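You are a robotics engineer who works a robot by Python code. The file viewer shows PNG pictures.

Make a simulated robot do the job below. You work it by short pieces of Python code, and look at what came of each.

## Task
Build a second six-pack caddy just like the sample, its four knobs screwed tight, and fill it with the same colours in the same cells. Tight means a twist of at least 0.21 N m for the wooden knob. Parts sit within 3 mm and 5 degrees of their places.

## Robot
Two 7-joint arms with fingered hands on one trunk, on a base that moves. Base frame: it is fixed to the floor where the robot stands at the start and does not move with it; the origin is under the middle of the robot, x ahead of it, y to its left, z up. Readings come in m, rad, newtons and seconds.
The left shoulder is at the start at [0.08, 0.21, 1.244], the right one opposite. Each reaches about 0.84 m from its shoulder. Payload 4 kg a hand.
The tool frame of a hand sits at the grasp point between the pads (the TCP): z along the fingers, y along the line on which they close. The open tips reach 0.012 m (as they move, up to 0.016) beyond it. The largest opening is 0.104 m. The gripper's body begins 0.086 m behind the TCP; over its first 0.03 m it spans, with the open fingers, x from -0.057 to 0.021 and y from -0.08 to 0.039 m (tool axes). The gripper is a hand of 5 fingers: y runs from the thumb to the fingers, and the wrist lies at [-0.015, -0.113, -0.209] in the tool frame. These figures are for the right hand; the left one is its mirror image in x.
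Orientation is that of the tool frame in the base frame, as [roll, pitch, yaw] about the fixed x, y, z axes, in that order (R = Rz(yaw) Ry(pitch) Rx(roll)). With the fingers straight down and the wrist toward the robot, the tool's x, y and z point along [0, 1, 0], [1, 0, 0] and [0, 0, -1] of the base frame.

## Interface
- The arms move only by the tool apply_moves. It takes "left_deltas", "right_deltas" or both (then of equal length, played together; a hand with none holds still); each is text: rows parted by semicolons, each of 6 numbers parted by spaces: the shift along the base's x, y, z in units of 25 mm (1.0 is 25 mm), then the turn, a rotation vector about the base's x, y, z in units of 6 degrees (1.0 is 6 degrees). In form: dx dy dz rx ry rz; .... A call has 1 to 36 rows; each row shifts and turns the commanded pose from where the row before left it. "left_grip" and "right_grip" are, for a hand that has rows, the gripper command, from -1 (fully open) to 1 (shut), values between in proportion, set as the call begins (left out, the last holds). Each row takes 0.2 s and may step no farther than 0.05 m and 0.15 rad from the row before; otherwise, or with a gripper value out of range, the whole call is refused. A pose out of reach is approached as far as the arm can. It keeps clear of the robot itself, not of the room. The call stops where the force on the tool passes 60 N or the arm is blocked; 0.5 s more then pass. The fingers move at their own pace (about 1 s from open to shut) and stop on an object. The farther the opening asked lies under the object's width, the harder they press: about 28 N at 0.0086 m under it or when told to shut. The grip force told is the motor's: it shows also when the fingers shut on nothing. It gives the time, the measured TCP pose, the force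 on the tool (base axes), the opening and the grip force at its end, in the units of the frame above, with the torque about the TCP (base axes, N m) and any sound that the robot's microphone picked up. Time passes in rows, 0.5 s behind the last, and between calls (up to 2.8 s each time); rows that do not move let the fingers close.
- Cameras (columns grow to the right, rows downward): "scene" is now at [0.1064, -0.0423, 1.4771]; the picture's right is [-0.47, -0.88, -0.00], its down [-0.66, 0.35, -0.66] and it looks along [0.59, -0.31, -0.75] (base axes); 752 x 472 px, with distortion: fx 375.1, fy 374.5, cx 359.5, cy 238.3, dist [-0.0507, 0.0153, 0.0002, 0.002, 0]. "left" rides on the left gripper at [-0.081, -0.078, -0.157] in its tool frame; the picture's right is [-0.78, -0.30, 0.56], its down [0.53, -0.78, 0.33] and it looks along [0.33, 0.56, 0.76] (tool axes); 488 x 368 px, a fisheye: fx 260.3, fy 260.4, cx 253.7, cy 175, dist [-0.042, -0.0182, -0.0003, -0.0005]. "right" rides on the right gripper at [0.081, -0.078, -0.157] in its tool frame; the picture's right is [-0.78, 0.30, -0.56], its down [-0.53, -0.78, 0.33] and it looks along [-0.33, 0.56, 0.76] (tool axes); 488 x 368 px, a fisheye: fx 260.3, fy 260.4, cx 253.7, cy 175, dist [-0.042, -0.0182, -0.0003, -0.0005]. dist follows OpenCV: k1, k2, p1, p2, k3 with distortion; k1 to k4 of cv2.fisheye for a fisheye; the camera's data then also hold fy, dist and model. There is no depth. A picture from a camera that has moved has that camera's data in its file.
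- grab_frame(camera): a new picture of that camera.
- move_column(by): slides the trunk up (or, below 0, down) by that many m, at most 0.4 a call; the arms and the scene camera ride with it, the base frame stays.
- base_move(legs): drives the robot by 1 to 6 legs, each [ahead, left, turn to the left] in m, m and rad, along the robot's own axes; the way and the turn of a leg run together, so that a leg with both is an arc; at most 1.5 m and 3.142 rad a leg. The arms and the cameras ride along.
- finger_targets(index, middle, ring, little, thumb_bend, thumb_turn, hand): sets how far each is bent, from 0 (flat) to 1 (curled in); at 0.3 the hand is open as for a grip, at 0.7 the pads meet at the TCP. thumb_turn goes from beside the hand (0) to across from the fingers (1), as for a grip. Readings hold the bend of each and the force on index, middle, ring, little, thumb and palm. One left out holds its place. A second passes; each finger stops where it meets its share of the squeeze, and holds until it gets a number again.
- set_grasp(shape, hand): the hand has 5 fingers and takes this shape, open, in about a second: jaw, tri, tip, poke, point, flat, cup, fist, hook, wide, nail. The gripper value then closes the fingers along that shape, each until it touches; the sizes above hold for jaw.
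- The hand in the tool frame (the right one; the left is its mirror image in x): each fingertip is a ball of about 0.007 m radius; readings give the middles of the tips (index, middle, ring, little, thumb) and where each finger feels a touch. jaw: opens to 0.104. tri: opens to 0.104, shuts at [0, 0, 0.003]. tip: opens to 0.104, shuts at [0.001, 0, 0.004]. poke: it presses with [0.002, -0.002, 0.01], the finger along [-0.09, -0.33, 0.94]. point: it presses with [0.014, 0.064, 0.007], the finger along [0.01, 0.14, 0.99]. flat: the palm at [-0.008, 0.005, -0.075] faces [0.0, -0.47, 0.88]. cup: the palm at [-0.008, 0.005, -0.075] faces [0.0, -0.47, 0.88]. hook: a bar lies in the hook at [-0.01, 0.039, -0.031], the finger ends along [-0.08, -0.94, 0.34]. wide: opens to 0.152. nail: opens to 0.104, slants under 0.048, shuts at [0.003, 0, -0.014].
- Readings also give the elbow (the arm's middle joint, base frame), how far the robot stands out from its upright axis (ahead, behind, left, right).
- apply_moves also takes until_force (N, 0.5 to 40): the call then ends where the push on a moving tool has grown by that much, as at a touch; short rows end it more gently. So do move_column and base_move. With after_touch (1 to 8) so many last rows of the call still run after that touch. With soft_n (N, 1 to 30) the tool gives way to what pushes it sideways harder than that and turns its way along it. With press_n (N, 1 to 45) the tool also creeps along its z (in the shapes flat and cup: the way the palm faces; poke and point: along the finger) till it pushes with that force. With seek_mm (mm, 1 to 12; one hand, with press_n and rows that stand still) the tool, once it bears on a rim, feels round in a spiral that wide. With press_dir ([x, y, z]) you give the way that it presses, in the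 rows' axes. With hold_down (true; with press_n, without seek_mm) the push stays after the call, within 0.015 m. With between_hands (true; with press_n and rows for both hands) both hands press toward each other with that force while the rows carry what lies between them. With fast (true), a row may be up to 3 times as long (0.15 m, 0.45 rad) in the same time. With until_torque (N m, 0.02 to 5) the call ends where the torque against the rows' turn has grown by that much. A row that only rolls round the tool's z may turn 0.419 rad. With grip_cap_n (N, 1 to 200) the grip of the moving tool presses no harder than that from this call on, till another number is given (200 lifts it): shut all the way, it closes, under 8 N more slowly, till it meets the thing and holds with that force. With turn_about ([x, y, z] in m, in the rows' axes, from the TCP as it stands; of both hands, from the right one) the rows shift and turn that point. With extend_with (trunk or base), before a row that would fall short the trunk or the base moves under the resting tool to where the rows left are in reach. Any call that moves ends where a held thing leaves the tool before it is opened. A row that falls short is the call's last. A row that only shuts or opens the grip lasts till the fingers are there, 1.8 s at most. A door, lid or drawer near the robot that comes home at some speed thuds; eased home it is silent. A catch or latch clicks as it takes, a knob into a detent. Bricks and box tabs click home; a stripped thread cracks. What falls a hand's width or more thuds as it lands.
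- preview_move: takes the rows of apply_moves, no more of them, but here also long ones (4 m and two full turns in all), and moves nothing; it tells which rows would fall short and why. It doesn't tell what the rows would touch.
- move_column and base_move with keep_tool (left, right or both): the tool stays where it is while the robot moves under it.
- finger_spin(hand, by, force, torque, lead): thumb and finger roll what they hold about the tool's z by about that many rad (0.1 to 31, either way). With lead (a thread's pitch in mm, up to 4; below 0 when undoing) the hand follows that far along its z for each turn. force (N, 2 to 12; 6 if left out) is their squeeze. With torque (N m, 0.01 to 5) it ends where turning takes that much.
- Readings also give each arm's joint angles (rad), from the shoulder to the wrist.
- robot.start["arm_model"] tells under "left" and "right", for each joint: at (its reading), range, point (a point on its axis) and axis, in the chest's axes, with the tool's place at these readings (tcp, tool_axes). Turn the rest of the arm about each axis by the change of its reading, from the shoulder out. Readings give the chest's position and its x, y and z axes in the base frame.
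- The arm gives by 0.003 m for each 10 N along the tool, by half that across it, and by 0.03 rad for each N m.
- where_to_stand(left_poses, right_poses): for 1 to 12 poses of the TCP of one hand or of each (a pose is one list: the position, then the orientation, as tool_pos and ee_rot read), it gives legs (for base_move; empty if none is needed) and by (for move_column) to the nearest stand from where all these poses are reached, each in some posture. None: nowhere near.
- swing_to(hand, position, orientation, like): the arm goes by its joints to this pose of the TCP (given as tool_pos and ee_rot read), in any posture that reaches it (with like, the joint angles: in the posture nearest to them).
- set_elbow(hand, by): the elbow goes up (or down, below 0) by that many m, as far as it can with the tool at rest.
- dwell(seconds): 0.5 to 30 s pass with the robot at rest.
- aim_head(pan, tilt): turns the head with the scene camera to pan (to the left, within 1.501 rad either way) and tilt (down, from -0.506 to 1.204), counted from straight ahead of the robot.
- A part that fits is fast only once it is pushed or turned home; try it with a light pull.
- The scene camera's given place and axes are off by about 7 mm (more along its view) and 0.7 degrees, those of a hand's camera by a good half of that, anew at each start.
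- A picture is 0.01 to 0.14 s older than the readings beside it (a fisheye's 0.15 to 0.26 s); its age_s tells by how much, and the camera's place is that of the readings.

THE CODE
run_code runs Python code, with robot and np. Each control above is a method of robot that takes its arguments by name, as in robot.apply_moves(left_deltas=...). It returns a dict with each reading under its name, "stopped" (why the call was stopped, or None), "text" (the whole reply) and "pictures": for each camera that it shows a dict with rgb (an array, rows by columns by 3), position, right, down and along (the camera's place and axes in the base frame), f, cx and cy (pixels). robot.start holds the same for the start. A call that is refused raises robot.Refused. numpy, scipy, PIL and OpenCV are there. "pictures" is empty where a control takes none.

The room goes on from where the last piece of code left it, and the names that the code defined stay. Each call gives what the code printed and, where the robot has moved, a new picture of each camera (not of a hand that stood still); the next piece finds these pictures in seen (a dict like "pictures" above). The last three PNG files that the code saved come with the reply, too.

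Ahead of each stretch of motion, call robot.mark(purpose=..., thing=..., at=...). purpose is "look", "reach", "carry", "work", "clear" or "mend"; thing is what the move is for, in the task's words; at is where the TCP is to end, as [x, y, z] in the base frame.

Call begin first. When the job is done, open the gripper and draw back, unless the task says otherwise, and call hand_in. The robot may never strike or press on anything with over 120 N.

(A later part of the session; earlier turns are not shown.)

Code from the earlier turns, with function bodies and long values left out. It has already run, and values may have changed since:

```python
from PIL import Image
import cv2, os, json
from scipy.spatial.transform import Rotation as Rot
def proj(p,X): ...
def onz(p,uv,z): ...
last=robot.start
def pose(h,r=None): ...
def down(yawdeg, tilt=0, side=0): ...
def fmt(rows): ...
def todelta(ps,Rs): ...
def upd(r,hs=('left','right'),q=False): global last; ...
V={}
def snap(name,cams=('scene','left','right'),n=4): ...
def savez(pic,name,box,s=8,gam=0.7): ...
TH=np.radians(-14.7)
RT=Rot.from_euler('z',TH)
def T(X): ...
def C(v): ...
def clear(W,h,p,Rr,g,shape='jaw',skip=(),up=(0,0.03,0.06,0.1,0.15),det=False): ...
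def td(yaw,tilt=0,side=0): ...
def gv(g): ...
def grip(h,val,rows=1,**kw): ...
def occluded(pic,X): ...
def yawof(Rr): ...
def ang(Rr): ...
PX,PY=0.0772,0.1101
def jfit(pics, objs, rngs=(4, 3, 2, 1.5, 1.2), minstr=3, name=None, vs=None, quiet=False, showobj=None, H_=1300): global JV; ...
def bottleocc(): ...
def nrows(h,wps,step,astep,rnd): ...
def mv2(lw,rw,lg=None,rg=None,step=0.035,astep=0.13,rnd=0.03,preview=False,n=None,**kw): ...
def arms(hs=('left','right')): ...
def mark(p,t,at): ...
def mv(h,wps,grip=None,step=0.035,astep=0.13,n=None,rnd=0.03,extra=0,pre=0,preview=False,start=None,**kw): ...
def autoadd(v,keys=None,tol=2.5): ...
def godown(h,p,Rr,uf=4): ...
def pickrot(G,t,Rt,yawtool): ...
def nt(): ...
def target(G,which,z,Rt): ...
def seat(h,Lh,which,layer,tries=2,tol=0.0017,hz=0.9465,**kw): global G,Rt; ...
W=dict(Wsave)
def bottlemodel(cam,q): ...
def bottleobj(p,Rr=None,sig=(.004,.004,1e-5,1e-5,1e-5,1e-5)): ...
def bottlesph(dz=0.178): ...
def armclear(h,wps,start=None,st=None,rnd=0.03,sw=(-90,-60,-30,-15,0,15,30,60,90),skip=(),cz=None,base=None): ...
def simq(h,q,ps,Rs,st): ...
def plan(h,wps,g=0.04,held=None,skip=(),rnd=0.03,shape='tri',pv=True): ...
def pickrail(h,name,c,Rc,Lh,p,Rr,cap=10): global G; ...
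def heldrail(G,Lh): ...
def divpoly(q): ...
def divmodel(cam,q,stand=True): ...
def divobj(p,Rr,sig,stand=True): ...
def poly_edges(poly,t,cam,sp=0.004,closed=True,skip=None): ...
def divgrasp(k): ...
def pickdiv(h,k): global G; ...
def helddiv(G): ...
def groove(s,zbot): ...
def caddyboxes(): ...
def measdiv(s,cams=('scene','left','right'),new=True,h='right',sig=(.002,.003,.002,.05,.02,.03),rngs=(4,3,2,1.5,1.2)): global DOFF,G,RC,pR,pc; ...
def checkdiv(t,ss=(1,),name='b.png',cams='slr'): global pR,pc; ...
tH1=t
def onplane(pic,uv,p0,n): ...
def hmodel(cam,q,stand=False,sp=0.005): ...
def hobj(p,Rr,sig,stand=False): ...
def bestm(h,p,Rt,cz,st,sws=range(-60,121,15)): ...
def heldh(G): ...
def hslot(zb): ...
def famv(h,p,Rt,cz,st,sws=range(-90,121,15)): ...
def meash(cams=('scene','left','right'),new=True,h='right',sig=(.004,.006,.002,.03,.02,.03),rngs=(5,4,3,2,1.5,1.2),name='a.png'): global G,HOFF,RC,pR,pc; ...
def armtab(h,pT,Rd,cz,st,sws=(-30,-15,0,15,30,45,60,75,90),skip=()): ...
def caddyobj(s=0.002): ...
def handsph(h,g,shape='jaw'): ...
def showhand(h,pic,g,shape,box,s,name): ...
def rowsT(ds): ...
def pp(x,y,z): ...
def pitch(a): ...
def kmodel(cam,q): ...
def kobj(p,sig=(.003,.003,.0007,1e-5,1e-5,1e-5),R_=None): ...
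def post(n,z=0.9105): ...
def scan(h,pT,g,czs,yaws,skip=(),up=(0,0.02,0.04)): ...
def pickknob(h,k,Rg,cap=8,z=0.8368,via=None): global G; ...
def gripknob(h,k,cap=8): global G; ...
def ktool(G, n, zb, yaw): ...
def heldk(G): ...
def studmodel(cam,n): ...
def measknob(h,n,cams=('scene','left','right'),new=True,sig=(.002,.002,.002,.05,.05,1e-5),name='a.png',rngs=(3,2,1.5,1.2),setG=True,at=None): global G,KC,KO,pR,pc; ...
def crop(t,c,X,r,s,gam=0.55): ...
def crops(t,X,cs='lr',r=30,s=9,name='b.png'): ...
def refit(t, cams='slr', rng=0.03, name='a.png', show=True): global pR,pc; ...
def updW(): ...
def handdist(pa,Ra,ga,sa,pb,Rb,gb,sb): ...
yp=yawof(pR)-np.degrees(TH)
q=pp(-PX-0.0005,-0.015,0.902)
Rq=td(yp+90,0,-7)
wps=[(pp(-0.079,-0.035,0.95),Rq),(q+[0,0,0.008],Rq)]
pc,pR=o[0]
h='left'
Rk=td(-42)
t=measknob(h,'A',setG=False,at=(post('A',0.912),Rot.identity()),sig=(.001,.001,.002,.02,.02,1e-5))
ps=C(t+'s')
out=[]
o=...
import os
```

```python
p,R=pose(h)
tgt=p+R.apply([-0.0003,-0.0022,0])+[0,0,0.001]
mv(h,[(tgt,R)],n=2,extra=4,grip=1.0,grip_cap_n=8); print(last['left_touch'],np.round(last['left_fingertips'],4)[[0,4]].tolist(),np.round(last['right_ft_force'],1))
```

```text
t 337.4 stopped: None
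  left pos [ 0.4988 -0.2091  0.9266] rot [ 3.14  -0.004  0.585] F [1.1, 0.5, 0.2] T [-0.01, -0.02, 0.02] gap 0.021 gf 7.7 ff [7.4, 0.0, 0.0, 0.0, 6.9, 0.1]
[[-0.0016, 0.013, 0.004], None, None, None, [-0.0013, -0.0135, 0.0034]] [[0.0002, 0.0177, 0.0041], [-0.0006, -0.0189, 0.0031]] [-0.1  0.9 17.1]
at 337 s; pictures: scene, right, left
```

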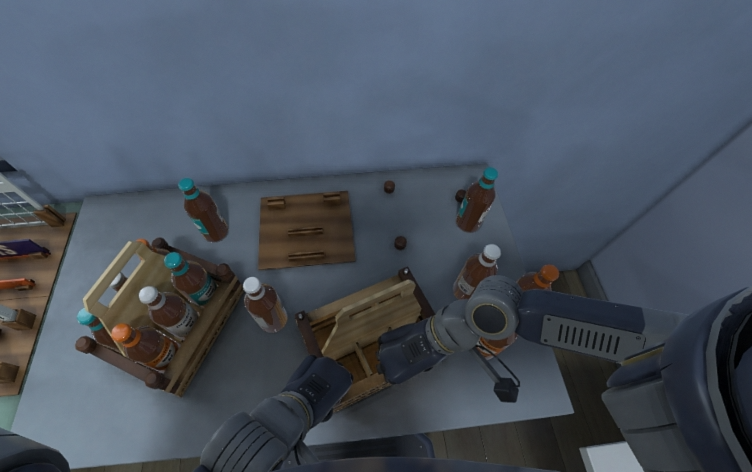

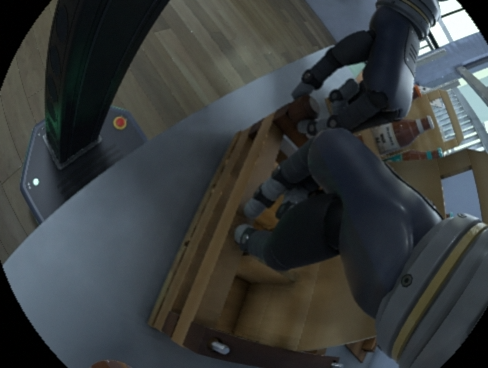

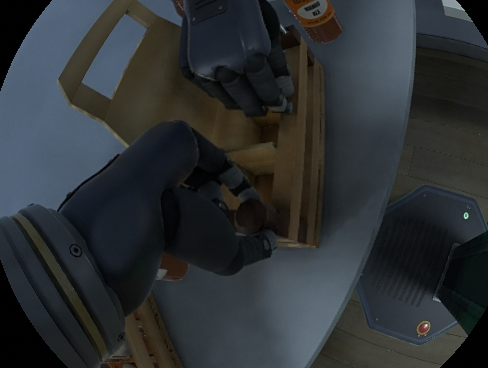

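```python
t=measknob(h,'A',setG=False,at=(post('A',0.913),Rot.identity()),sig=(.001,.001,.002,.02,.02,1e-5))
p,R=pose(h); ft=np.array(last['left_fingertips'])[[0,4]]; X=p+R.apply(ft)
ims=[]
for c_,pic in zip('lr',JV[1:3]):
    uv=proj(pic,post('A',0.925)).round().astype(int); box=(uv[0]-35,uv[1]-35,uv[0]+35,uv[1]+35); savez(pic,'tmp.png',box,9,0.5); a=np.array(Image.open('tmp.png'))
    for x in X:
        q=proj(pic,x); cv2.circle(a,(int((q[0]-box[0]+.5)*9),int((q[1]-box[1]+.5)*9)),int(0.007/np.linalg.norm(x-pic['position'])*260*9),(0,255,0),1)
    ims.append(a)
Image.fromarray(np.hstack(ims)).save('b.png'); os.remove('tmp.png'); print(pose('right')[0])
```

```text
obj 0 dx [-0.2  0.1  0.7 -0.2  0.1 -0. ] sd [0.6 0.6 0.5 0.9 0.9 0. ] [('s', 2, 0.37), ('l', 40, 0.44), ('r', 44, 0.23)]
 obj 1 dx [ 0.2  0.7  0.   0.  -0.  -0.1] sd [0.5 0.5 0.  0.  0.  0.1] [('s', 437, 0.33), ('l', 456, 0.39), ('r', 523, 0.39)]
knob off (base xy, mm) [-0.5 -0.7] bottom z 0.9137 tilt [0.1 0.2] G [-0.0009  0.0013  0.0129] plate [ 0.5835 -0.3147  0.8306] 3.75
[ 0.5056 -0.3326  0.9046]
at 337 s; pictures: a.png, b.png
```

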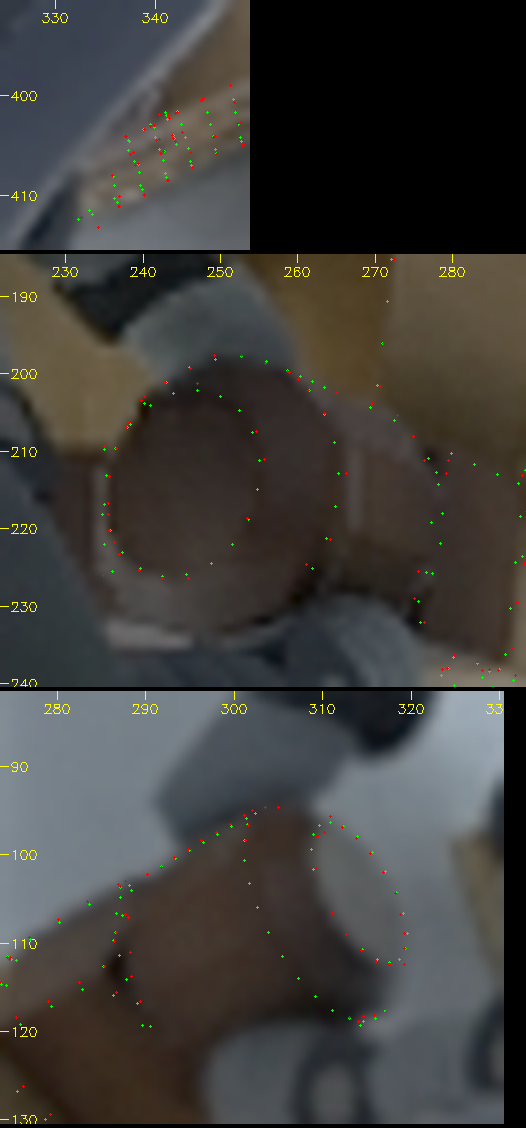

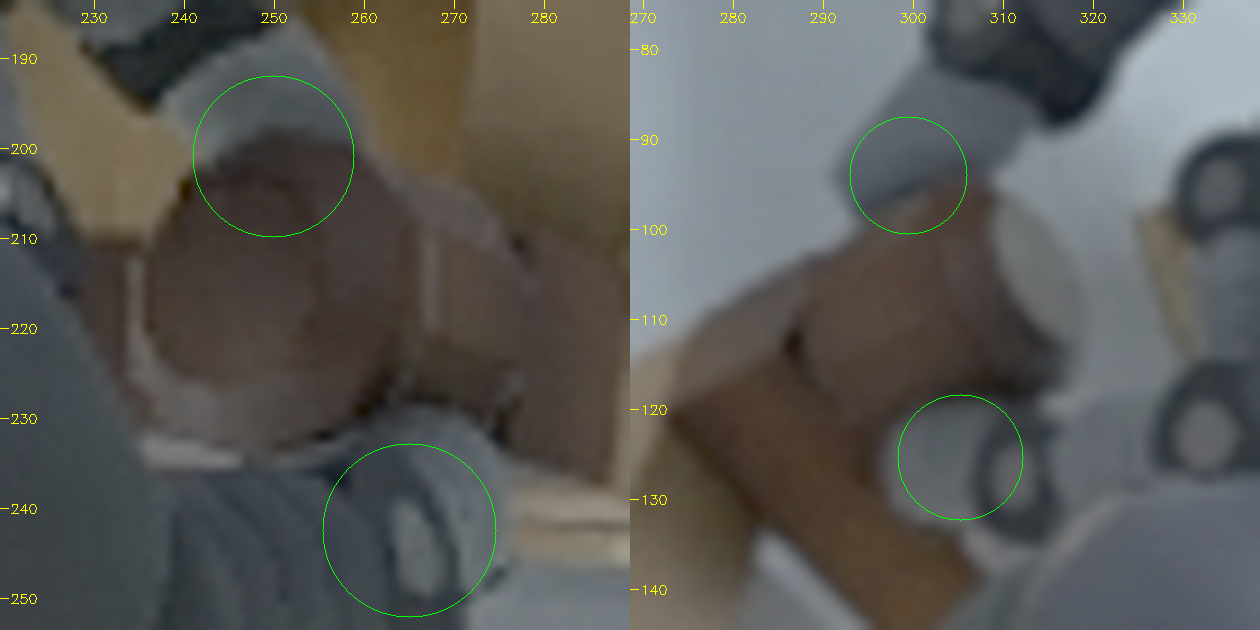

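```python
def spin(h,by,force=7,torque=0.28,lead=1.0):
    r=upd(robot.finger_spin(hand=h,by=by,force=force,torque=torque,lead=lead),('left','right'))
    print([(k,r[k]) for k in r if not k.startswith(('left','right','trunk','robot','stands','chest','head')) and k not in('text','pictures')],np.round(r[h+'_fingertips'],4)[[0,4]].tolist()); return r
mark('work','knob',pose(h)[0])
r=spin(h,4.0)
t=measknob(h,'A',setG=False,at=(post('A',0.913),Rot.identity()),sig=(.001,.001,.002,.02,.02,1e-5))
```

```text
t 354.0 stopped: None
  left pos [ 0.4986 -0.2099  0.9263] rot [-3.141 -0.002  0.586] F [0.0, -0.6, -0.3] T [0.0, 0.01, 0.0] gap 0.0279 gf 0.1 ff [0.0, 0.0, 0.0, 0.1, 0.0, 0.0]
  right pos [ 0.5055 -0.334   0.9029] rot [ 3.131  0.125 -3.072] F [-1.1, -0.1, 15.0] T [0.07, 0.08, 0.03] gap 0.0068 gf 0.1 ff [11.3, 0.1, 0.0, 0.0, 4.7, 0.1]
[('stopped', None), ('t', 354.0), ('fingers rolled', 3.997), ('strokes', 8)] [[0.0002, 0.0222, 0.0042], [-0.0001, -0.0227, 0.0032]]
 obj 0 dx [ 1.   0.2  0.1 -0.4  0.3  0. ] sd [0.6 0.6 0.5 0.9 0.9 0. ] [('l', 46, 0.34), ('r', 46, 0.35)]
 obj 1 dx [ 0.8  0.6  0.   0.   0.  -0.5] sd [0.5 0.5 0.  0.  0.  0.1] [('s', 422, 0.36), ('l', 437, 0.36), ('r', 525, 0.39)]
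knob off (base xy, mm) [-0.6 -1.1] bottom z 0.9131 tilt [0.3 0.4] G [0.0015 0.0008 0.0132] plate [ 0.5843 -0.3141  0.8306] 3.26
at 354 s; pictures: scene, left, a.png
```

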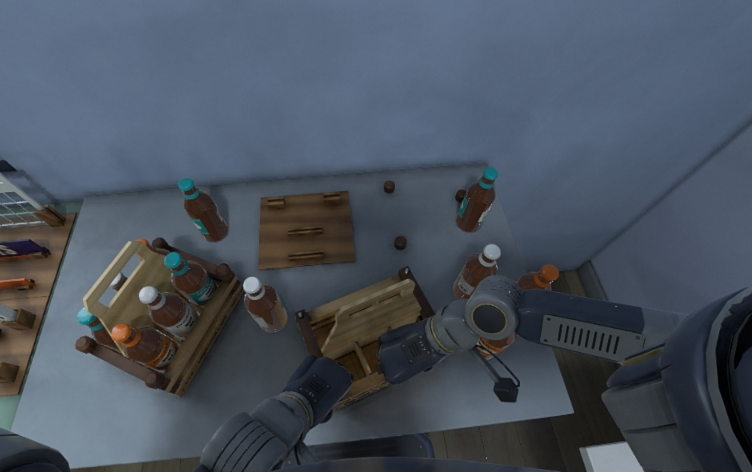

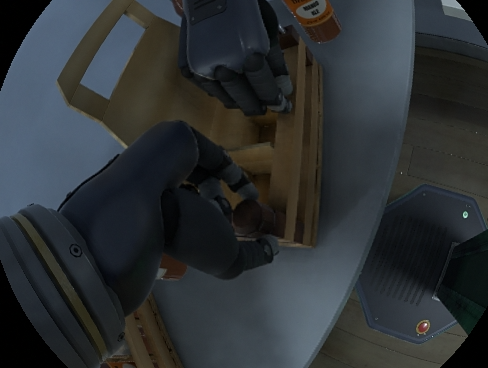

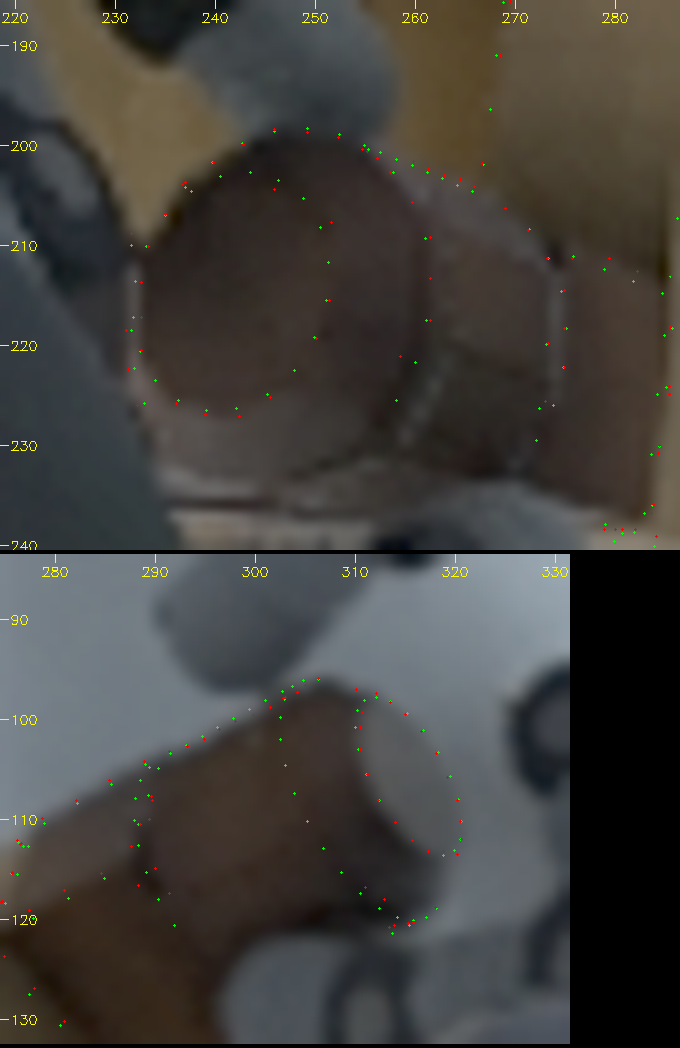

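```python
p,R=pose(h)
mv(h,[(p+R.apply([0.0018,0.0005,0])+[0,0,0.0005],R)],n=1)
r=spin(h,7.0,force=5)
t=measknob(h,'A',setG=False,at=(post('A',0.9125),Rot.identity()),sig=(.001,.001,.002,.02,.02,1e-5))
```

```text
t 354.7 stopped: None
  left pos [ 0.4992 -0.2104  0.9274] rot [ 3.14  -0.002  0.586] F [-0.2, 0.0, 0.0] T [0.0, 0.0, -0.02] gap 0.0291 gf 0.0 ff [0.0, 0.0, 0.1, 0.1, 0.0, 0.0]
t 383.4 stopped: None
  left pos [ 0.4994 -0.2097  0.9266] rot [ 3.14  -0.002  0.586] F [0.3, 0.5, -0.2] T [0.0, -0.01, 0.02] gap 0.0327 gf 0.0 ff [0.0, 0.0, 0.0, 0.0, 0.0, 0.0]
  right pos [ 0.5057 -0.3341  0.9031] rot [ 3.131  0.125 -3.072] F [0.4, 0.2, 17.4] T [-0.02, 0.01, 0.08] gap 0.0054 gf 0.1 ff [9.1, 0.0, 0.1, 0.0, 8.1, 0.0]
[('stopped', None), ('t', 383.4), ('fingers rolled', 6.981), ('strokes', 13)] [[-0.0011, 0.0225, 0.0047], [-0.0005, -0.0242, 0.0026]]
 obj 0 dx [ 0.9 -0.5 -1.  -0.   0.4  0. ] sd [0.6 0.5 0.5 0.9 0.9 0. ] [('l', 44, 0.3), ('r', 49, 0.35)]
 obj 1 dx [ 1.2 -0.1  0.   0.   0.  -0.3] sd [0.5 0.5 0.  0.  0.  0.1] [('s', 386, 0.27), ('l', 434, 0.35), ('r', 491, 0.33)]
knob off (base xy, mm) [-0.9 -1. ] bottom z 0.9115 tilt [0.4 0. ] G [0.0023 0.0008 0.0151] plate [ 0.5854 -0.3141  0.8306] 2.92
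at 383 s; pictures: scene, left, a.png
```

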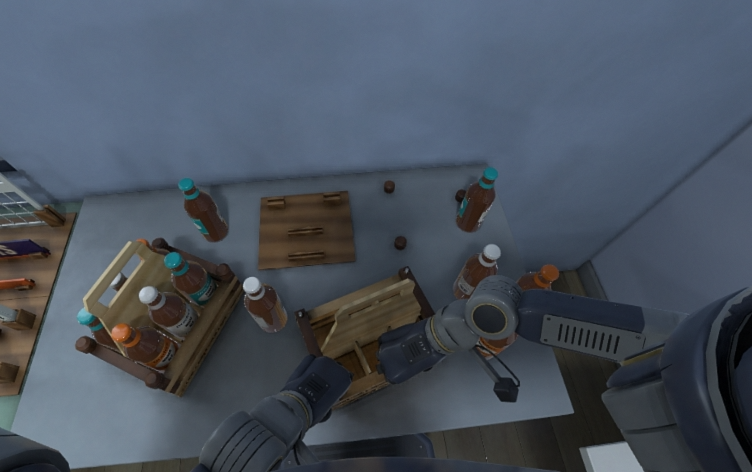

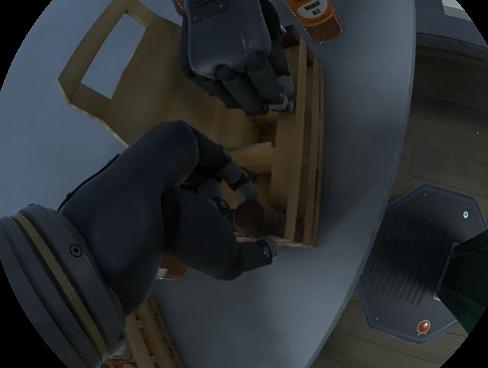

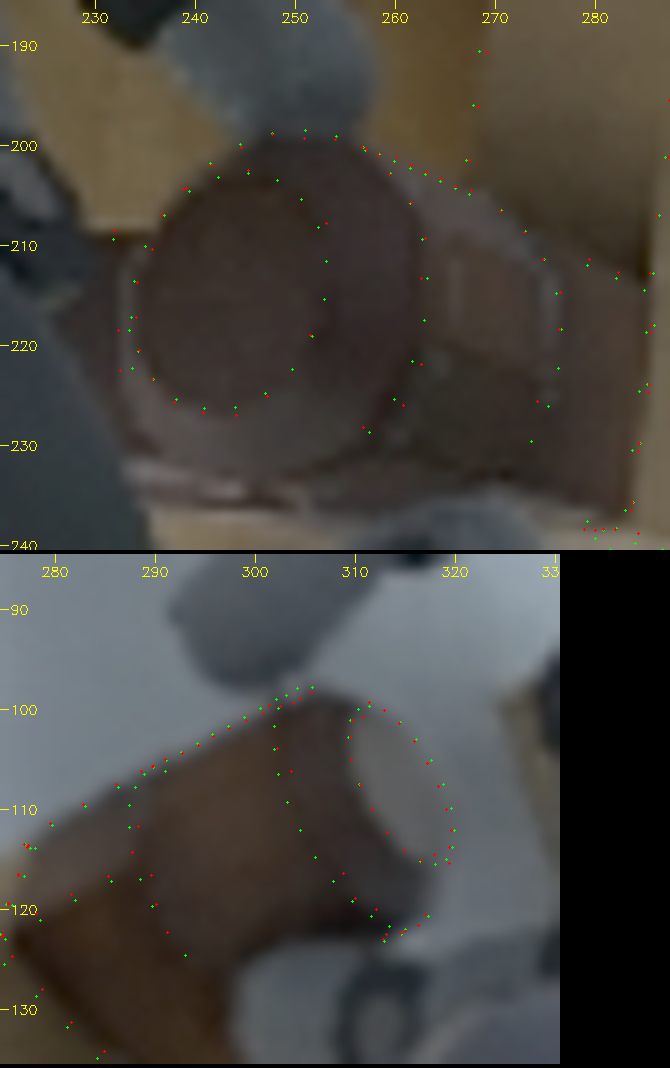

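```python
p,R=pose(h)
mv(h,[(p+R.apply([0.0024,0.0005,0])+[0,0,0.0005],R)],n=1)
r=spin(h,7.0,force=5)
t=measknob(h,'A',setG=False,at=(post('A',0.911),Rot.identity()),sig=(.001,.001,.002,.02,.02,1e-5))
```

```text
t 384.1 stopped: None
  left pos [ 0.5027 -0.2088  0.9265] rot [ 3.14  -0.002  0.586] F [0.3, 0.7, 0.4] T [0.0, -0.01, 0.0] gap 0.0337 gf 0.0 ff [0.0, 0.0, 0.0, 0.0, 0.0, 0.0]
t 448.1 stopped: it turns too hard, or the strokes slip, at about 0.21 N m
  left pos [ 0.5004 -0.2124  0.9275] rot [ 3.128 -0.002  0.945] F [0.1, 0.2, -0.4] T [0.04, 0.0, 0.0] gap 0.0435 gf 0.0 ff [0.1, 0.0, 0.0, 0.1, 0.0, 0.0]
  right pos [ 0.5063 -0.3345  0.9046] rot [ 3.131  0.127 -3.072] F [0.0, -1.0, 16.9] T [0.0, 0.04, 0.02] gap 0.0074 gf 0.1 ff [10.4, 0.0, 0.1, 0.0, 6.4, 0.0]
[('stopped', 'it turns too hard, or the strokes slip, at about 0.21 N m'), ('t', 448.1), ('fingers rolled', 3.735), ('strokes', 6)] [[0.0002, 0.0296, 0.0033], [0.0007, -0.0304, 0.0034]]
 obj 0 dx [ 0.3 -0.2 -0.7  0.1  0.  -0. ] sd [0.7 0.6 0.9 1.  1.  0. ] [('l', 27, 0.67), ('r', 12, 0.42)]
 obj 1 dx [ 0.7  0.9 -0.  -0.  -0.   0.2] sd [0.6 0.6 0.  0.  0.  0.1] [('s', 326, 0.53), ('l', 303, 0.6), ('r', 219, 0.66)]
knob off (base xy, mm) [-0.1 -0.8] bottom z 0.9103 tilt [ 0.  -0.1] G [ 0.0049 -0.0005  0.0172] plate [ 0.5861 -0.3132  0.8306] 3.08
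at 448 s; pictures: scene, left, a.png
```

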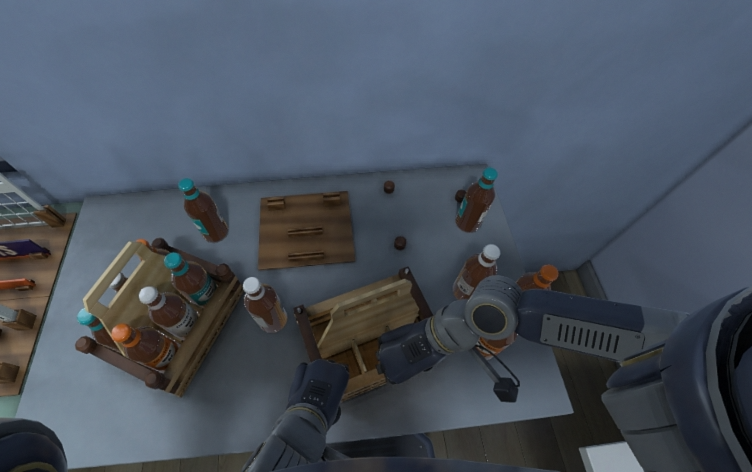

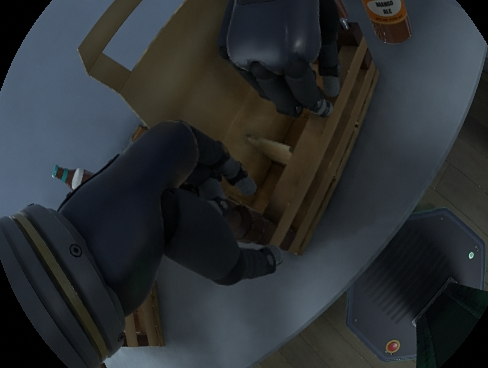

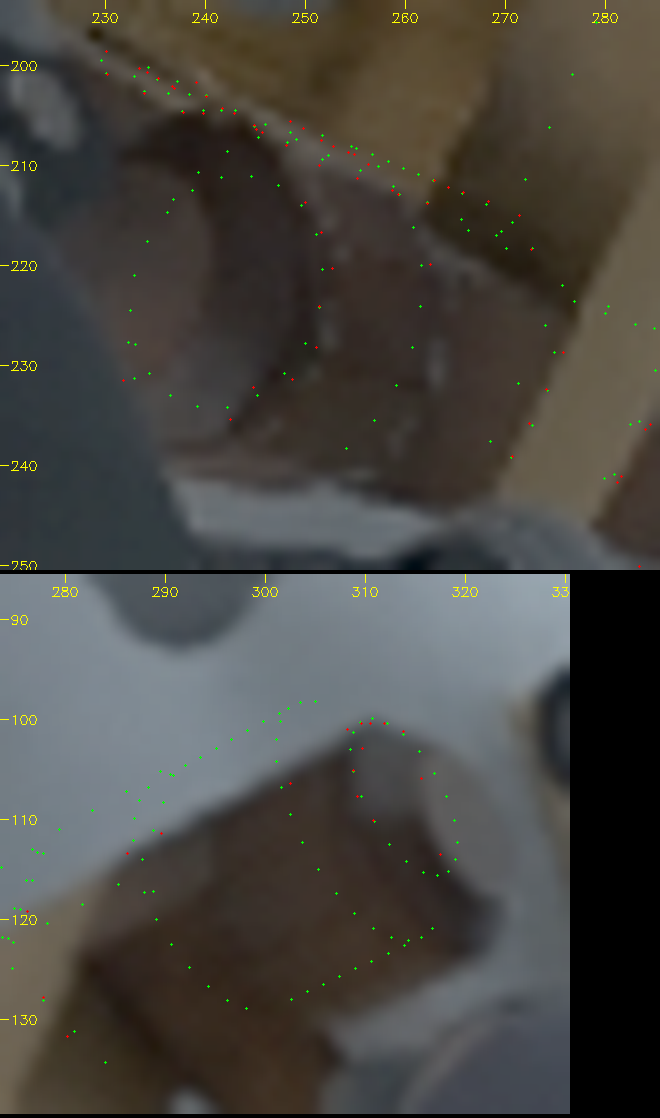

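```python
refit(t,rng=0.015)
t=measknob(h,'A',setG=False,new=False,at=(post('A',0.911),Rot.identity()),sig=(.001,.001,.002,.02,.02,1e-5),name='b.png')
print(pR.inv().apply(pose('right')[0]-pc),last['right_touch'],yawof(pose('left')[1])); arms()
```

```text
coarse 0.006 -0.0 -3.0
 obj 0 dx [-1.4  0.9 -0.  -0.  -0.   0.5] sd [0.6 0.6 0.  0.  0.  0.1] [('s', 405, 0.3), ('l', 436, 0.33), ('r', 411, 0.31)]
plate [ 0.5907 -0.3123  0.8306] [ 0.6507 -0.1522  0.8306] 0.62
 obj 0 dx [-0.4 -0.2 -0.3  0.2  0.  -0. ] sd [0.6 0.6 0.6 0.9 0.9 0. ] [('l', 34, 0.47), ('r', 40, 0.25)]
 obj 1 dx [ 0.1  0.1 -0.  -0.  -0.  -0. ] sd [0.5 0.5 0.  0.  0.  0.1] [('s', 410, 0.3), ('l', 443, 0.33), ('r', 429, 0.33)]
knob off (base xy, mm) [-0.5 -0.3] bottom z 0.9107 tilt [ 0.  -0.2] G [0.0141 0.0038 0.0169] plate [ 0.5908 -0.3122  0.8306] 0.62
[-0.0848 -0.0214  0.074 ] [[0.0042, 0.0116, 0.0122], None, None, None, [0.0033, -0.0149, 0.0118]] 54.144511639862785
   left q [-0.098, -0.904, -0.604, 2.079, -0.75, -0.681, 0.429] elbow [0.189 0.145 1.195] tcp [ 0.538 -0.078  0.927] chest 1.3691
   right q [1.361, 0.958, -2.438, 1.943, 1.213, -0.731, -1.236] elbow [ 0.474 -0.561  1.208] tcp [ 0.575 -0.195  0.905] chest 1.3691
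at 448 s; pictures: a.png, b.png
```

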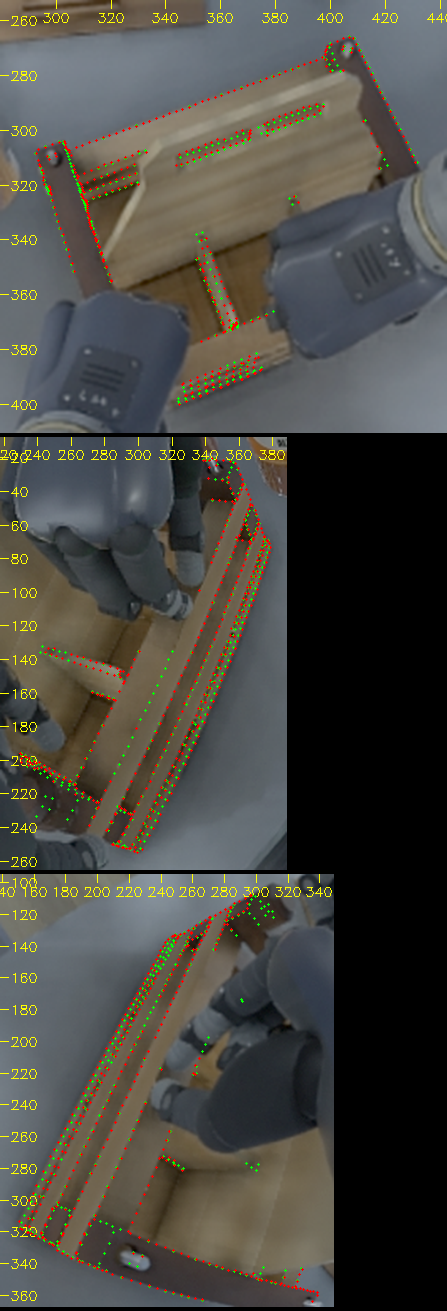

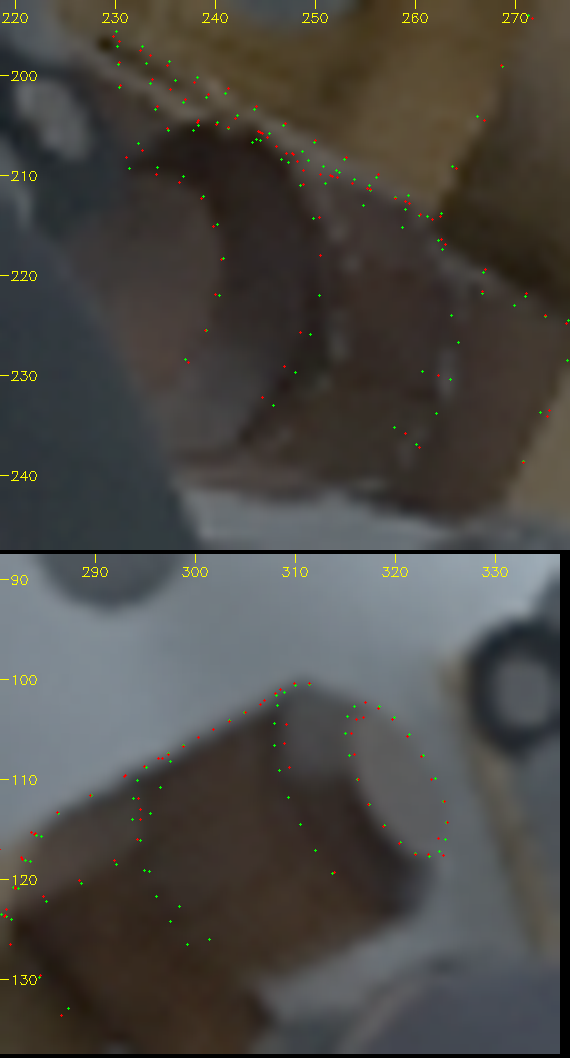

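```python
def hold(h,q,Rq,N=20,lift=0.004):
    p_,R_=pose(h); ps_=[p_,p_+[0,0,lift],np.r_[q[:2],p_[2]+lift]]
    upd(robot.apply_moves(**{h+'_deltas':fmt(todelta(ps_,[R_,R_,Rq]))}),(h,))
    return press(h,N)
def press(h,N=20,rows=7):
    r=upd(robot.apply_moves(**{h+'_deltas':fmt([np.zeros(6)]*rows)},press_n=N,press_dir=[0,0,-1],hold_down=True),(h,)); p_,R_=pose(h)
    print(' contacts in plate frame',[pR.inv().apply(p_+R_.apply(x)-pc).round(4).tolist() for x in r[h+'_touch'] if x]); return r
yp=yawof(pR)-np.degrees(TH); q=pp(-PX+0.003,-0.017,0.904); Rq=td(yp+90,0,-6)
print([handdist(post('A',0.927),td(a),0.03,'tip',q,Rq,0.006,'tip') for a in(-21,-42,-66,-80)],[clear(W,'left',T(post('A',0.927)),down(a),0.03,'tip',skip=['tA','cp9','cp7'],up=(0,)) for a in(-21,-42,-66)])
mark('mend','caddy',q)
hold('right',q,Rq,20,lift=0.006)
t=measknob(h,'A',setG=False,at=(post('A',0.911),Rot.identity()),sig=(.001,.001,.002,.02,.02,1e-5),name=None)
p,R=pose(h); mark('mend','knob',np.r_[KC[0][:2],0.926])
mv(h,[(np.r_[KC[0][:2],0.926]+R.apply([0.0005,0.0004,0]),td(-21))],n=3)
t=measknob(h,'A',setG=False,at=(post('A',0.911),Rot.identity()),sig=(.001,.001,.002,.02,.02,1e-5))
```

```text
[46, 35, 24, 25] [(0.03017629115744952, 'chandle'), (0.027364114932925794, 'chandle'), (0.016777614131863194, 'chandle')]
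t 449.0 stopped: None
  right pos [ 0.5163 -0.3314  0.9044] rot [-3.131  0.099 -3.131] F [-1.1, -1.0, 4.6] T [-0.1, 0.06, -0.02] gap 0.0065 gf 0.0 ff [0.0, 0.0, 0.1, 0.2, 4.6, 0.0]
t 450.9 stopped: None
  right pos [ 0.5157 -0.3302  0.9037] rot [ 3.139  0.105 -3.134] F [-1.1, -1.3, 18.8] T [0.06, 0.03, 0.01] gap 0.0041 gf 0.1 ff [16.9, 0.0, 0.0, 0.0, 2.9, 0.0]
 contacts in plate frame [[-0.0791, -0.0084, 0.0603], [-0.0768, -0.0296, 0.0613]]
 obj 0 dx [ 0.1 -0.1 -0.4  0.1  0.1  0. ] sd [0.6 0.6 0.6 0.9 0.9 0. ] [('l', 30, 0.46), ('r', 53, 0.22)]
 obj 1 dx [ 0.8  0.6 -0.  -0.   0.  -0. ] sd [0.5 0.6 0.  0.  0.  0.1] [('s', 404, 0.25), ('l', 466, 0.3), ('r', 531, 0.35)]
knob off (base xy, mm) [-0.7 -0.7] bottom z 0.9106 tilt [ 0.1 -0.1] G [0.0146 0.0044 0.0169] plate [ 0.5917 -0.3116  0.8306] 0.62
t 452.0 stopped: None
  left pos [ 0.5145 -0.2028  0.9248] rot [-3.139  0.     0.946] F [-0.5, 0.2, 0.6] T [0.0, 0.0, -0.01] gap 0.0435 gf 0.1 ff [0.0, 0.0, 0.1, 0.0, 0.0, 0.1]
 obj 0 dx [ 0.   0.2 -0.2 -0.1  0.  -0. ] sd [0.6 0.5 0.5 0.9 0.9 0. ] [('l', 51, 0.37), ('r', 53, 0.28)]
 obj 1 dx [ 0.4  0.7  0.  -0.   0.  -0.1] sd [0.5 0.5 0.  0.  0.  0.1] [('s', 474, 0.28), ('l', 465, 0.29), ('r', 532, 0.33)]
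knob off (base xy, mm) [-0.5 -0.6] bottom z 0.9108 tilt [0.  0.1] G [-0.0001 -0.0013  0.014 ] plate [ 0.5921 -0.3109  0.8306] 0.54
at 452 s; pictures: scene, right, left, a.png
```

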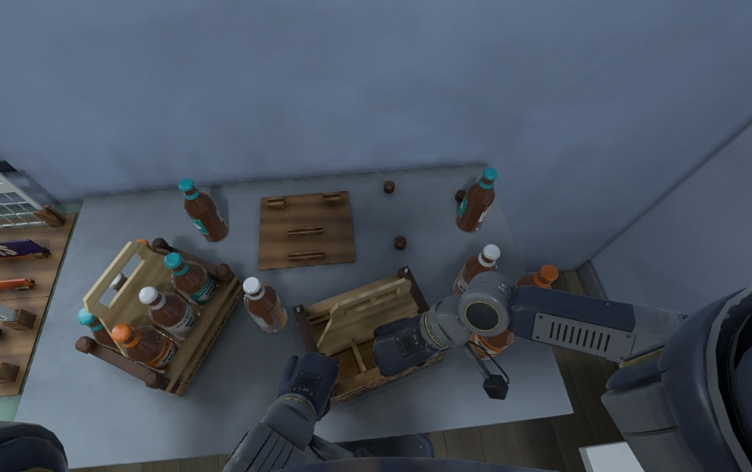

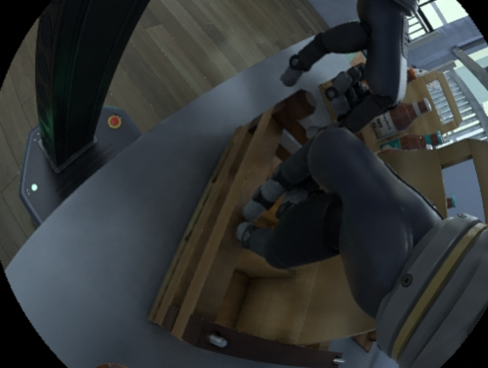

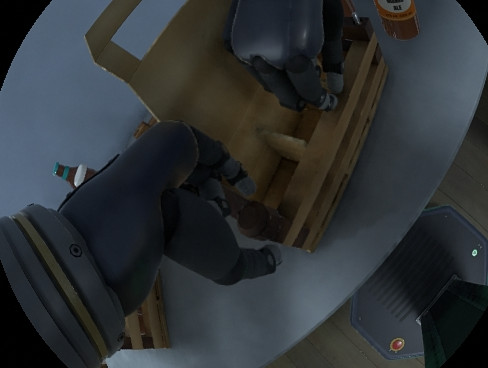

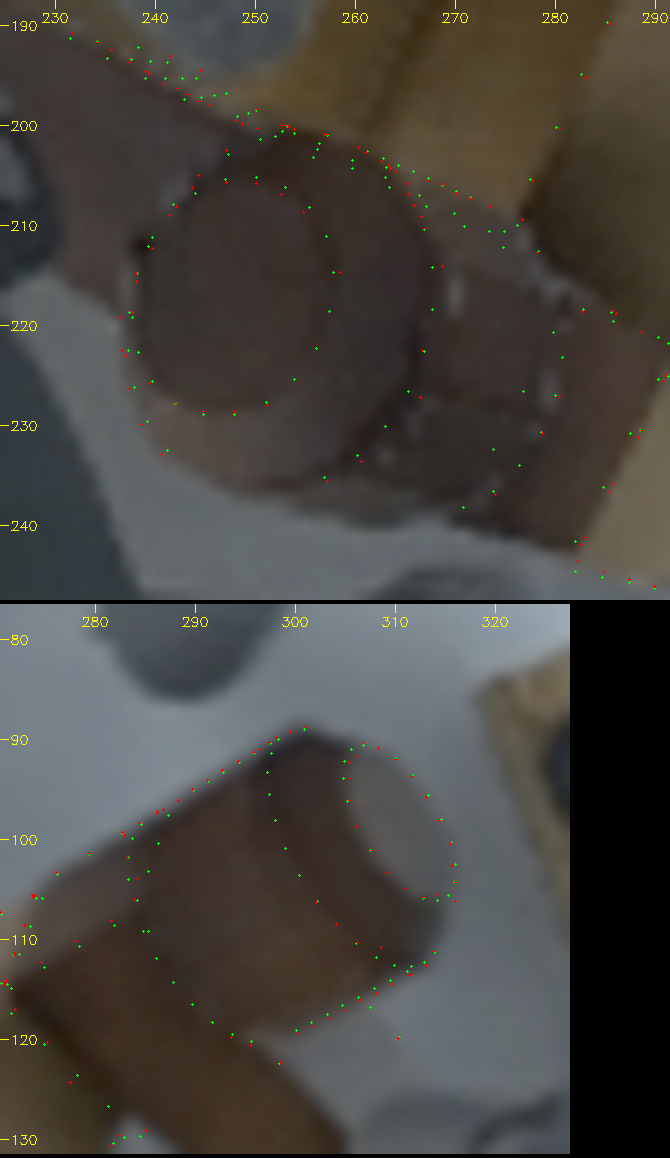

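```python
def twist(h,deg,n,ut,tail=0):
    r=robot.apply_moves(**{h+'_deltas':fmt([np.r_[0,0,0,0,0,-deg/n/6]]*n+[np.zeros(6)]*tail)},until_torque=ut)
    return upd(r,('left','right'))
mark('work','knob',pose(h)[0])
grip(h,1.0,rows=4,grip_cap_n=22); print(last[h+'_touch'],np.round(last[h+'_fingertips'],4)[[0,4]].tolist(),last['right_ft_force'])
y0=yawof(pose(h)[1])
r=twist(h,36,24,0.27); print('turned',y0-yawof(pose(h)[1]),last[h+'_touch'],np.round(last[h+'_fingertips'],4)[[0,4]].tolist()); print([(k,r[k]) for k in r if not k.startswith(('left','right','trunk','robot','stands','chest','head')) and k not in('text','pictures')])
```

```text
t 454.3 stopped: None
  left pos [ 0.5134 -0.2038  0.926 ] rot [-3.141  0.     0.944] F [-1.0, -0.9, -0.9] T [-0.02, -0.05, -0.02] gap 0.0206 gf 9.7 ff [10.2, 0.1, 0.0, 0.0, 9.8, 0.0]
[[0.0001, 0.0118, 0.0044], None, None, None, [0.0005, -0.0149, 0.0011]] [[-0.0008, 0.0158, 0.0041], [0.0002, -0.0202, 0.0035]] [0.2, -4.6, 21.4]
t 460.1 stopped: stopped in row 17 (left hand): the torque grew by the amount asked; the commanded pose is now the measured one
  left pos [ 0.5118 -0.2052  0.9251] rot [3.136 0.001 0.528] F [-3.7, 0.8, 0.8] T [-0.03, -0.06, 0.21] gap 0.0199 gf 21.6 ff [17.9, 0.1, 0.0, 0.1, 22.4, 0.1]
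  right pos [ 0.517  -0.3285  0.9047] rot [ 3.136  0.106 -3.134] F [0.3, -1.2, 19.8] T [0.14, 0.04, -0.04] gap 0.0067 gf 0.0 ff [16.4, 0.0, 0.0, 0.0, 3.0, 0.0]
turned 23.835044277442226 [[-0.0009, 0.0102, 0.0033], None, None, None, [-0.0011, -0.0152, 0.0022]] [[-0.0019, 0.0138, 0.0035], [-0.003, -0.0181, 0.0021]]
[('stopped', 'stopped in row 17 (left hand): the torque grew by the amount asked; the commanded pose is now the measured one'), ('t', 460.1), ('stopped in row 17 (left hand)', 'the torque grew by the amount asked; the commanded pose is now the measured one')]
at 460 s; pictures: scene, left
```

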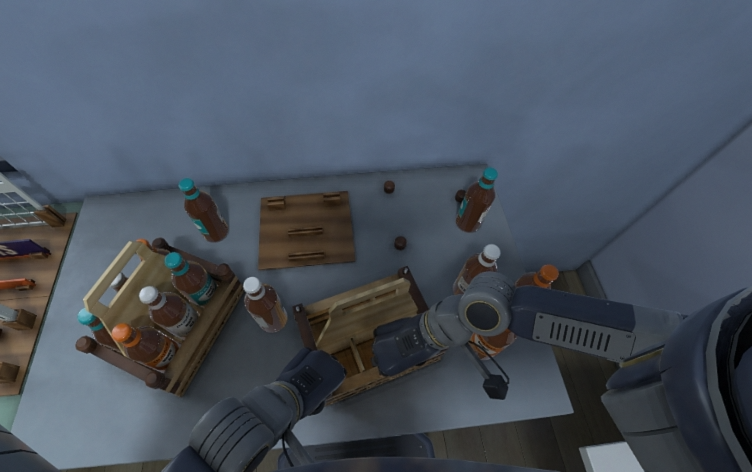

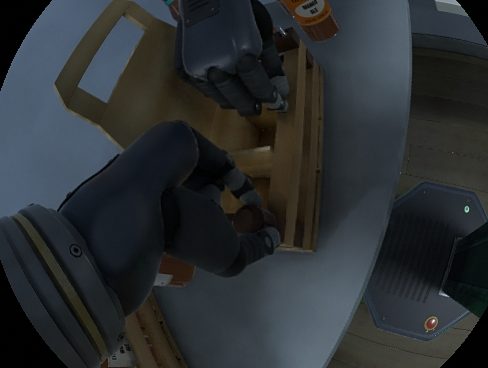

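```python
y0=yawof(pose(h)[1]); r=twist(h,7,4,0.2,tail=4); print('turned',y0-yawof(pose(h)[1])); print(r['text'][:420])
```

```text
t 461.1 stopped: stopped in row 3 (left hand): the held thing left the tool; the commanded pose is now the measured one
  left pos [ 0.5103 -0.2005  0.9218] rot [-3.139  0.005  0.488] F [-4.5, 2.1, -0.4] T [-0.02, -0.02, 0.06] gap 0.0063 gf 22.0 ff [0.0, 0.0, 0.0, 0.1, 0.0, 0.1]
  right pos [ 0.5195 -0.3292  0.9045] rot [ 3.138  0.112 -3.138] F [5.5, -0.2, 20.7] T [0.2, -0.03, -0.06] gap 0.0068 gf 0.2 ff [17.6, 0.0, 0.0, 0.0, 2.9, 0.0]
turned 2.291831180523303
t: 461.1
left_tool_pos: [0.5103, -0.2005, 0.9218]
left_ee_rot: [-3.139, 0.005, 0.488]
left_ft_force: [-4.5, 2.1, -0.4]
left_torque: [-0.02, -0.02, 0.06]
left_finger_gap: 0.0063
left_grip_force: 22.0
left_shape: tip
left_bend: [0.75, 1.0, 1.0, 1.0, 0.67, 1.0]
left_finger forces: [0.0, 0.0, 0.0, 0.1, 0.0, 0.1]
left_fingertips: [[-0.004, -0.0063, -0.002], [0.0088, -0.0014, -0.0589], [0.0257, -0.0036, -0.0659], [0.0358,
at 461 s; pictures: scene, left
```

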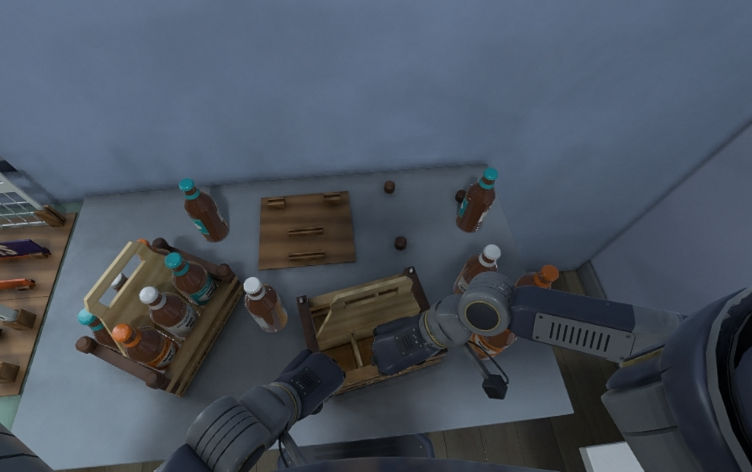

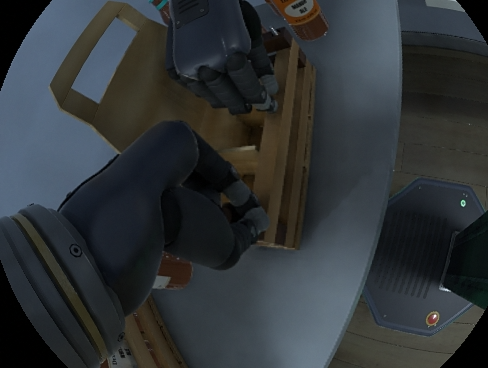

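```python
t=nt(); snap(t,n=3); refit(t,rng=0.021)
t=measknob(h,'A',setG=False,new=False,at=(post('A',0.911),Rot.identity()),sig=(.001,.001,.002,.02,.02,1e-5),name='b.png')
print(pR.inv().apply(pose('right')[0]-pc),last['left_touch'],last['left_fingertips'],last['right_touch'])
```

```text
coarse 0.006 -0.003 -4.2
 obj 0 dx [ 0.6  0.2  0.   0.  -0.  -0.9] sd [0.6 0.6 0.  0.  0.  0.1] [('s', 459, 0.26), ('l', 393, 0.37), ('r', 416, 0.36)]
plate [ 0.5987 -0.3137  0.8306] [ 0.6587 -0.1515  0.8306] -4.53
 obj 0 dx [-0.   0.3 -0.2 -0.1 -0.   0. ] sd [0.8 0.7 1.2 1.1 1.1 0. ] [('l', 5, 0.76), ('r', 7, 0.25)]
 obj 1 dx [ 0.  -0.1  0.   0.  -0.  -0. ] sd [0.6 0.6 0.  0.  0.  0.1] [('s', 460, 0.26), ('l', 408, 0.37), ('r', 431, 0.36)]
knob off (base xy, mm) [-0.1  0.4] bottom z 0.9108 tilt [-0.   0.1] G [0.0192 0.0068 0.0109] plate [ 0.5987 -0.3138  0.8306] -4.53
Traceback (most recent call last):
  File "code169", line 3, in <module>
    print(pR.inv().apply(pose('right')[0]-pc),last['left_touch'],last['left_fingertips'],last['right_touch'])
                                              ~~~~^^^^^^^^^^^^^^
KeyError: 'left_touch'
at 461 s; pictures: a.png, b.png
```

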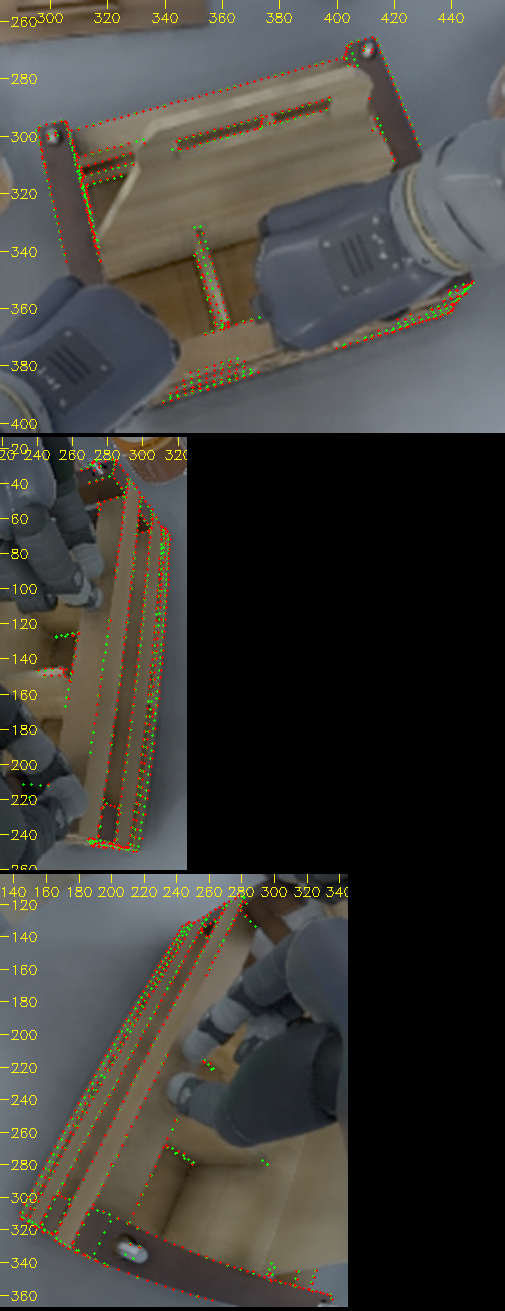

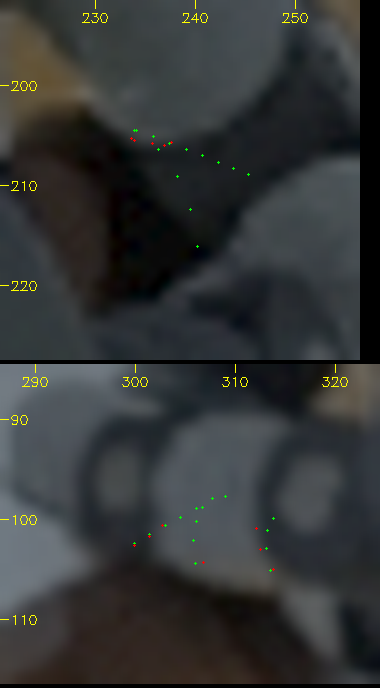

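```python
p,R=pose(h); pr_,Rr_=pose('right')
yk=-20; Rk=td(yk); up=post('A',0.955)
print(clear(W,h,T(up),down(yk),0.104,'tri',det=True,up=(0,)),handdist(up,Rk,0.104,'tri',pr_,Rr_,0.006,'tip'),[handdist(post('A',0.926),td(a),0.03,'tri',pr_,Rr_,0.006,'tip') for a in(-20,-40,-60)],[clear(W,h,T(post('A',0.926)),down(a),0.03,'tri',skip=['tA','cp9','cp7'],up=(0,)) for a in(-20,-40,-60)])
mark('mend','knob',post('A',0.926))
mv(h,[(p+R.apply([-0.003,0,0])+[0,0,0.004],R),(p+R.apply([-0.003,0,0])+[0,0,0.03],R),(up,Rk)],rnd=0.008,step=0.015,grip=gv(0.012))
upd(robot.set_grasp(shape='tri',hand=h),(h,))
mv(h,[(post('A',0.945),Rk)],n=4,grip=gv(0.04))
t=measknob(h,'A',setG=False,at=(post('A',0.911),Rot.identity()),sig=(.001,.001,.002,.02,.02,1e-5)); print(np.round(last[h+'_fingertips'],4)[[0,1,4]].tolist())
```

```text
[(4, 'chandle'), (34, 'cp9'), (54, 'tA'), (60, 'cp4')] 45 [51, 41, 35] [(0.017705044224329072, 'chandle'), (0.025729607127759416, 'chandle'), (0.020340656326700422, 'chandle')]
t 463.1 stopped: None
  left pos [ 0.5304 -0.2017  0.9541] rot [-3.139 -0.002  0.967] F [1.1, -0.3, 0.4] T [-0.01, -0.01, 0.0] gap 0.0124 gf 0.1 ff [0.1, 0.0, 0.1, 0.0, 0.0, 0.1]
t 464.0 stopped: None
  left pos [ 0.5303 -0.2014  0.954 ] rot [-3.14   0.     0.965] F [-0.3, 0.3, -0.8] T [0.02, 0.02, -0.01] gap 0.0948 gf 0.1 ff [0.0, 0.0, 0.0, 0.0, 0.1, 0.0]
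t 465.4 stopped: None
  left pos [ 0.5302 -0.1978  0.9473] rot [-3.14   0.     0.965] F [-0.8, -0.5, 0.2] T [-0.01, -0.01, 0.03] gap 0.0403 gf 0.0 ff [0.1, 0.0, 0.0, 0.1, 0.1, 0.0]
 obj 0 dx [ 0.   0.3 -0.3  0.2 -0.1  0. ] sd [0.6 0.6 0.6 0.9 0.9 0. ] [('s', 19, 0.26), ('l', 51, 0.35), ('r', 43, 0.25)]
 obj 1 dx [ 0.1  0.2 -0.  -0.  -0.   0.1] sd [0.5 0.5 0.  0.  0.  0.1] [('s', 500, 0.25), ('l', 477, 0.33), ('r', 436, 0.36)]
knob off (base xy, mm) [0.1 0.2] bottom z 0.9107 tilt [-0.1 -0.2] G [0.0003 0.0002 0.0366] plate [ 0.5988 -0.3136  0.8306] -4.45
[[-0.0085, 0.0261, 0.0036], [0.0096, 0.0268, 0.0038], [0.0004, -0.0263, 0.003]]
at 465 s; pictures: scene, left, a.png
```

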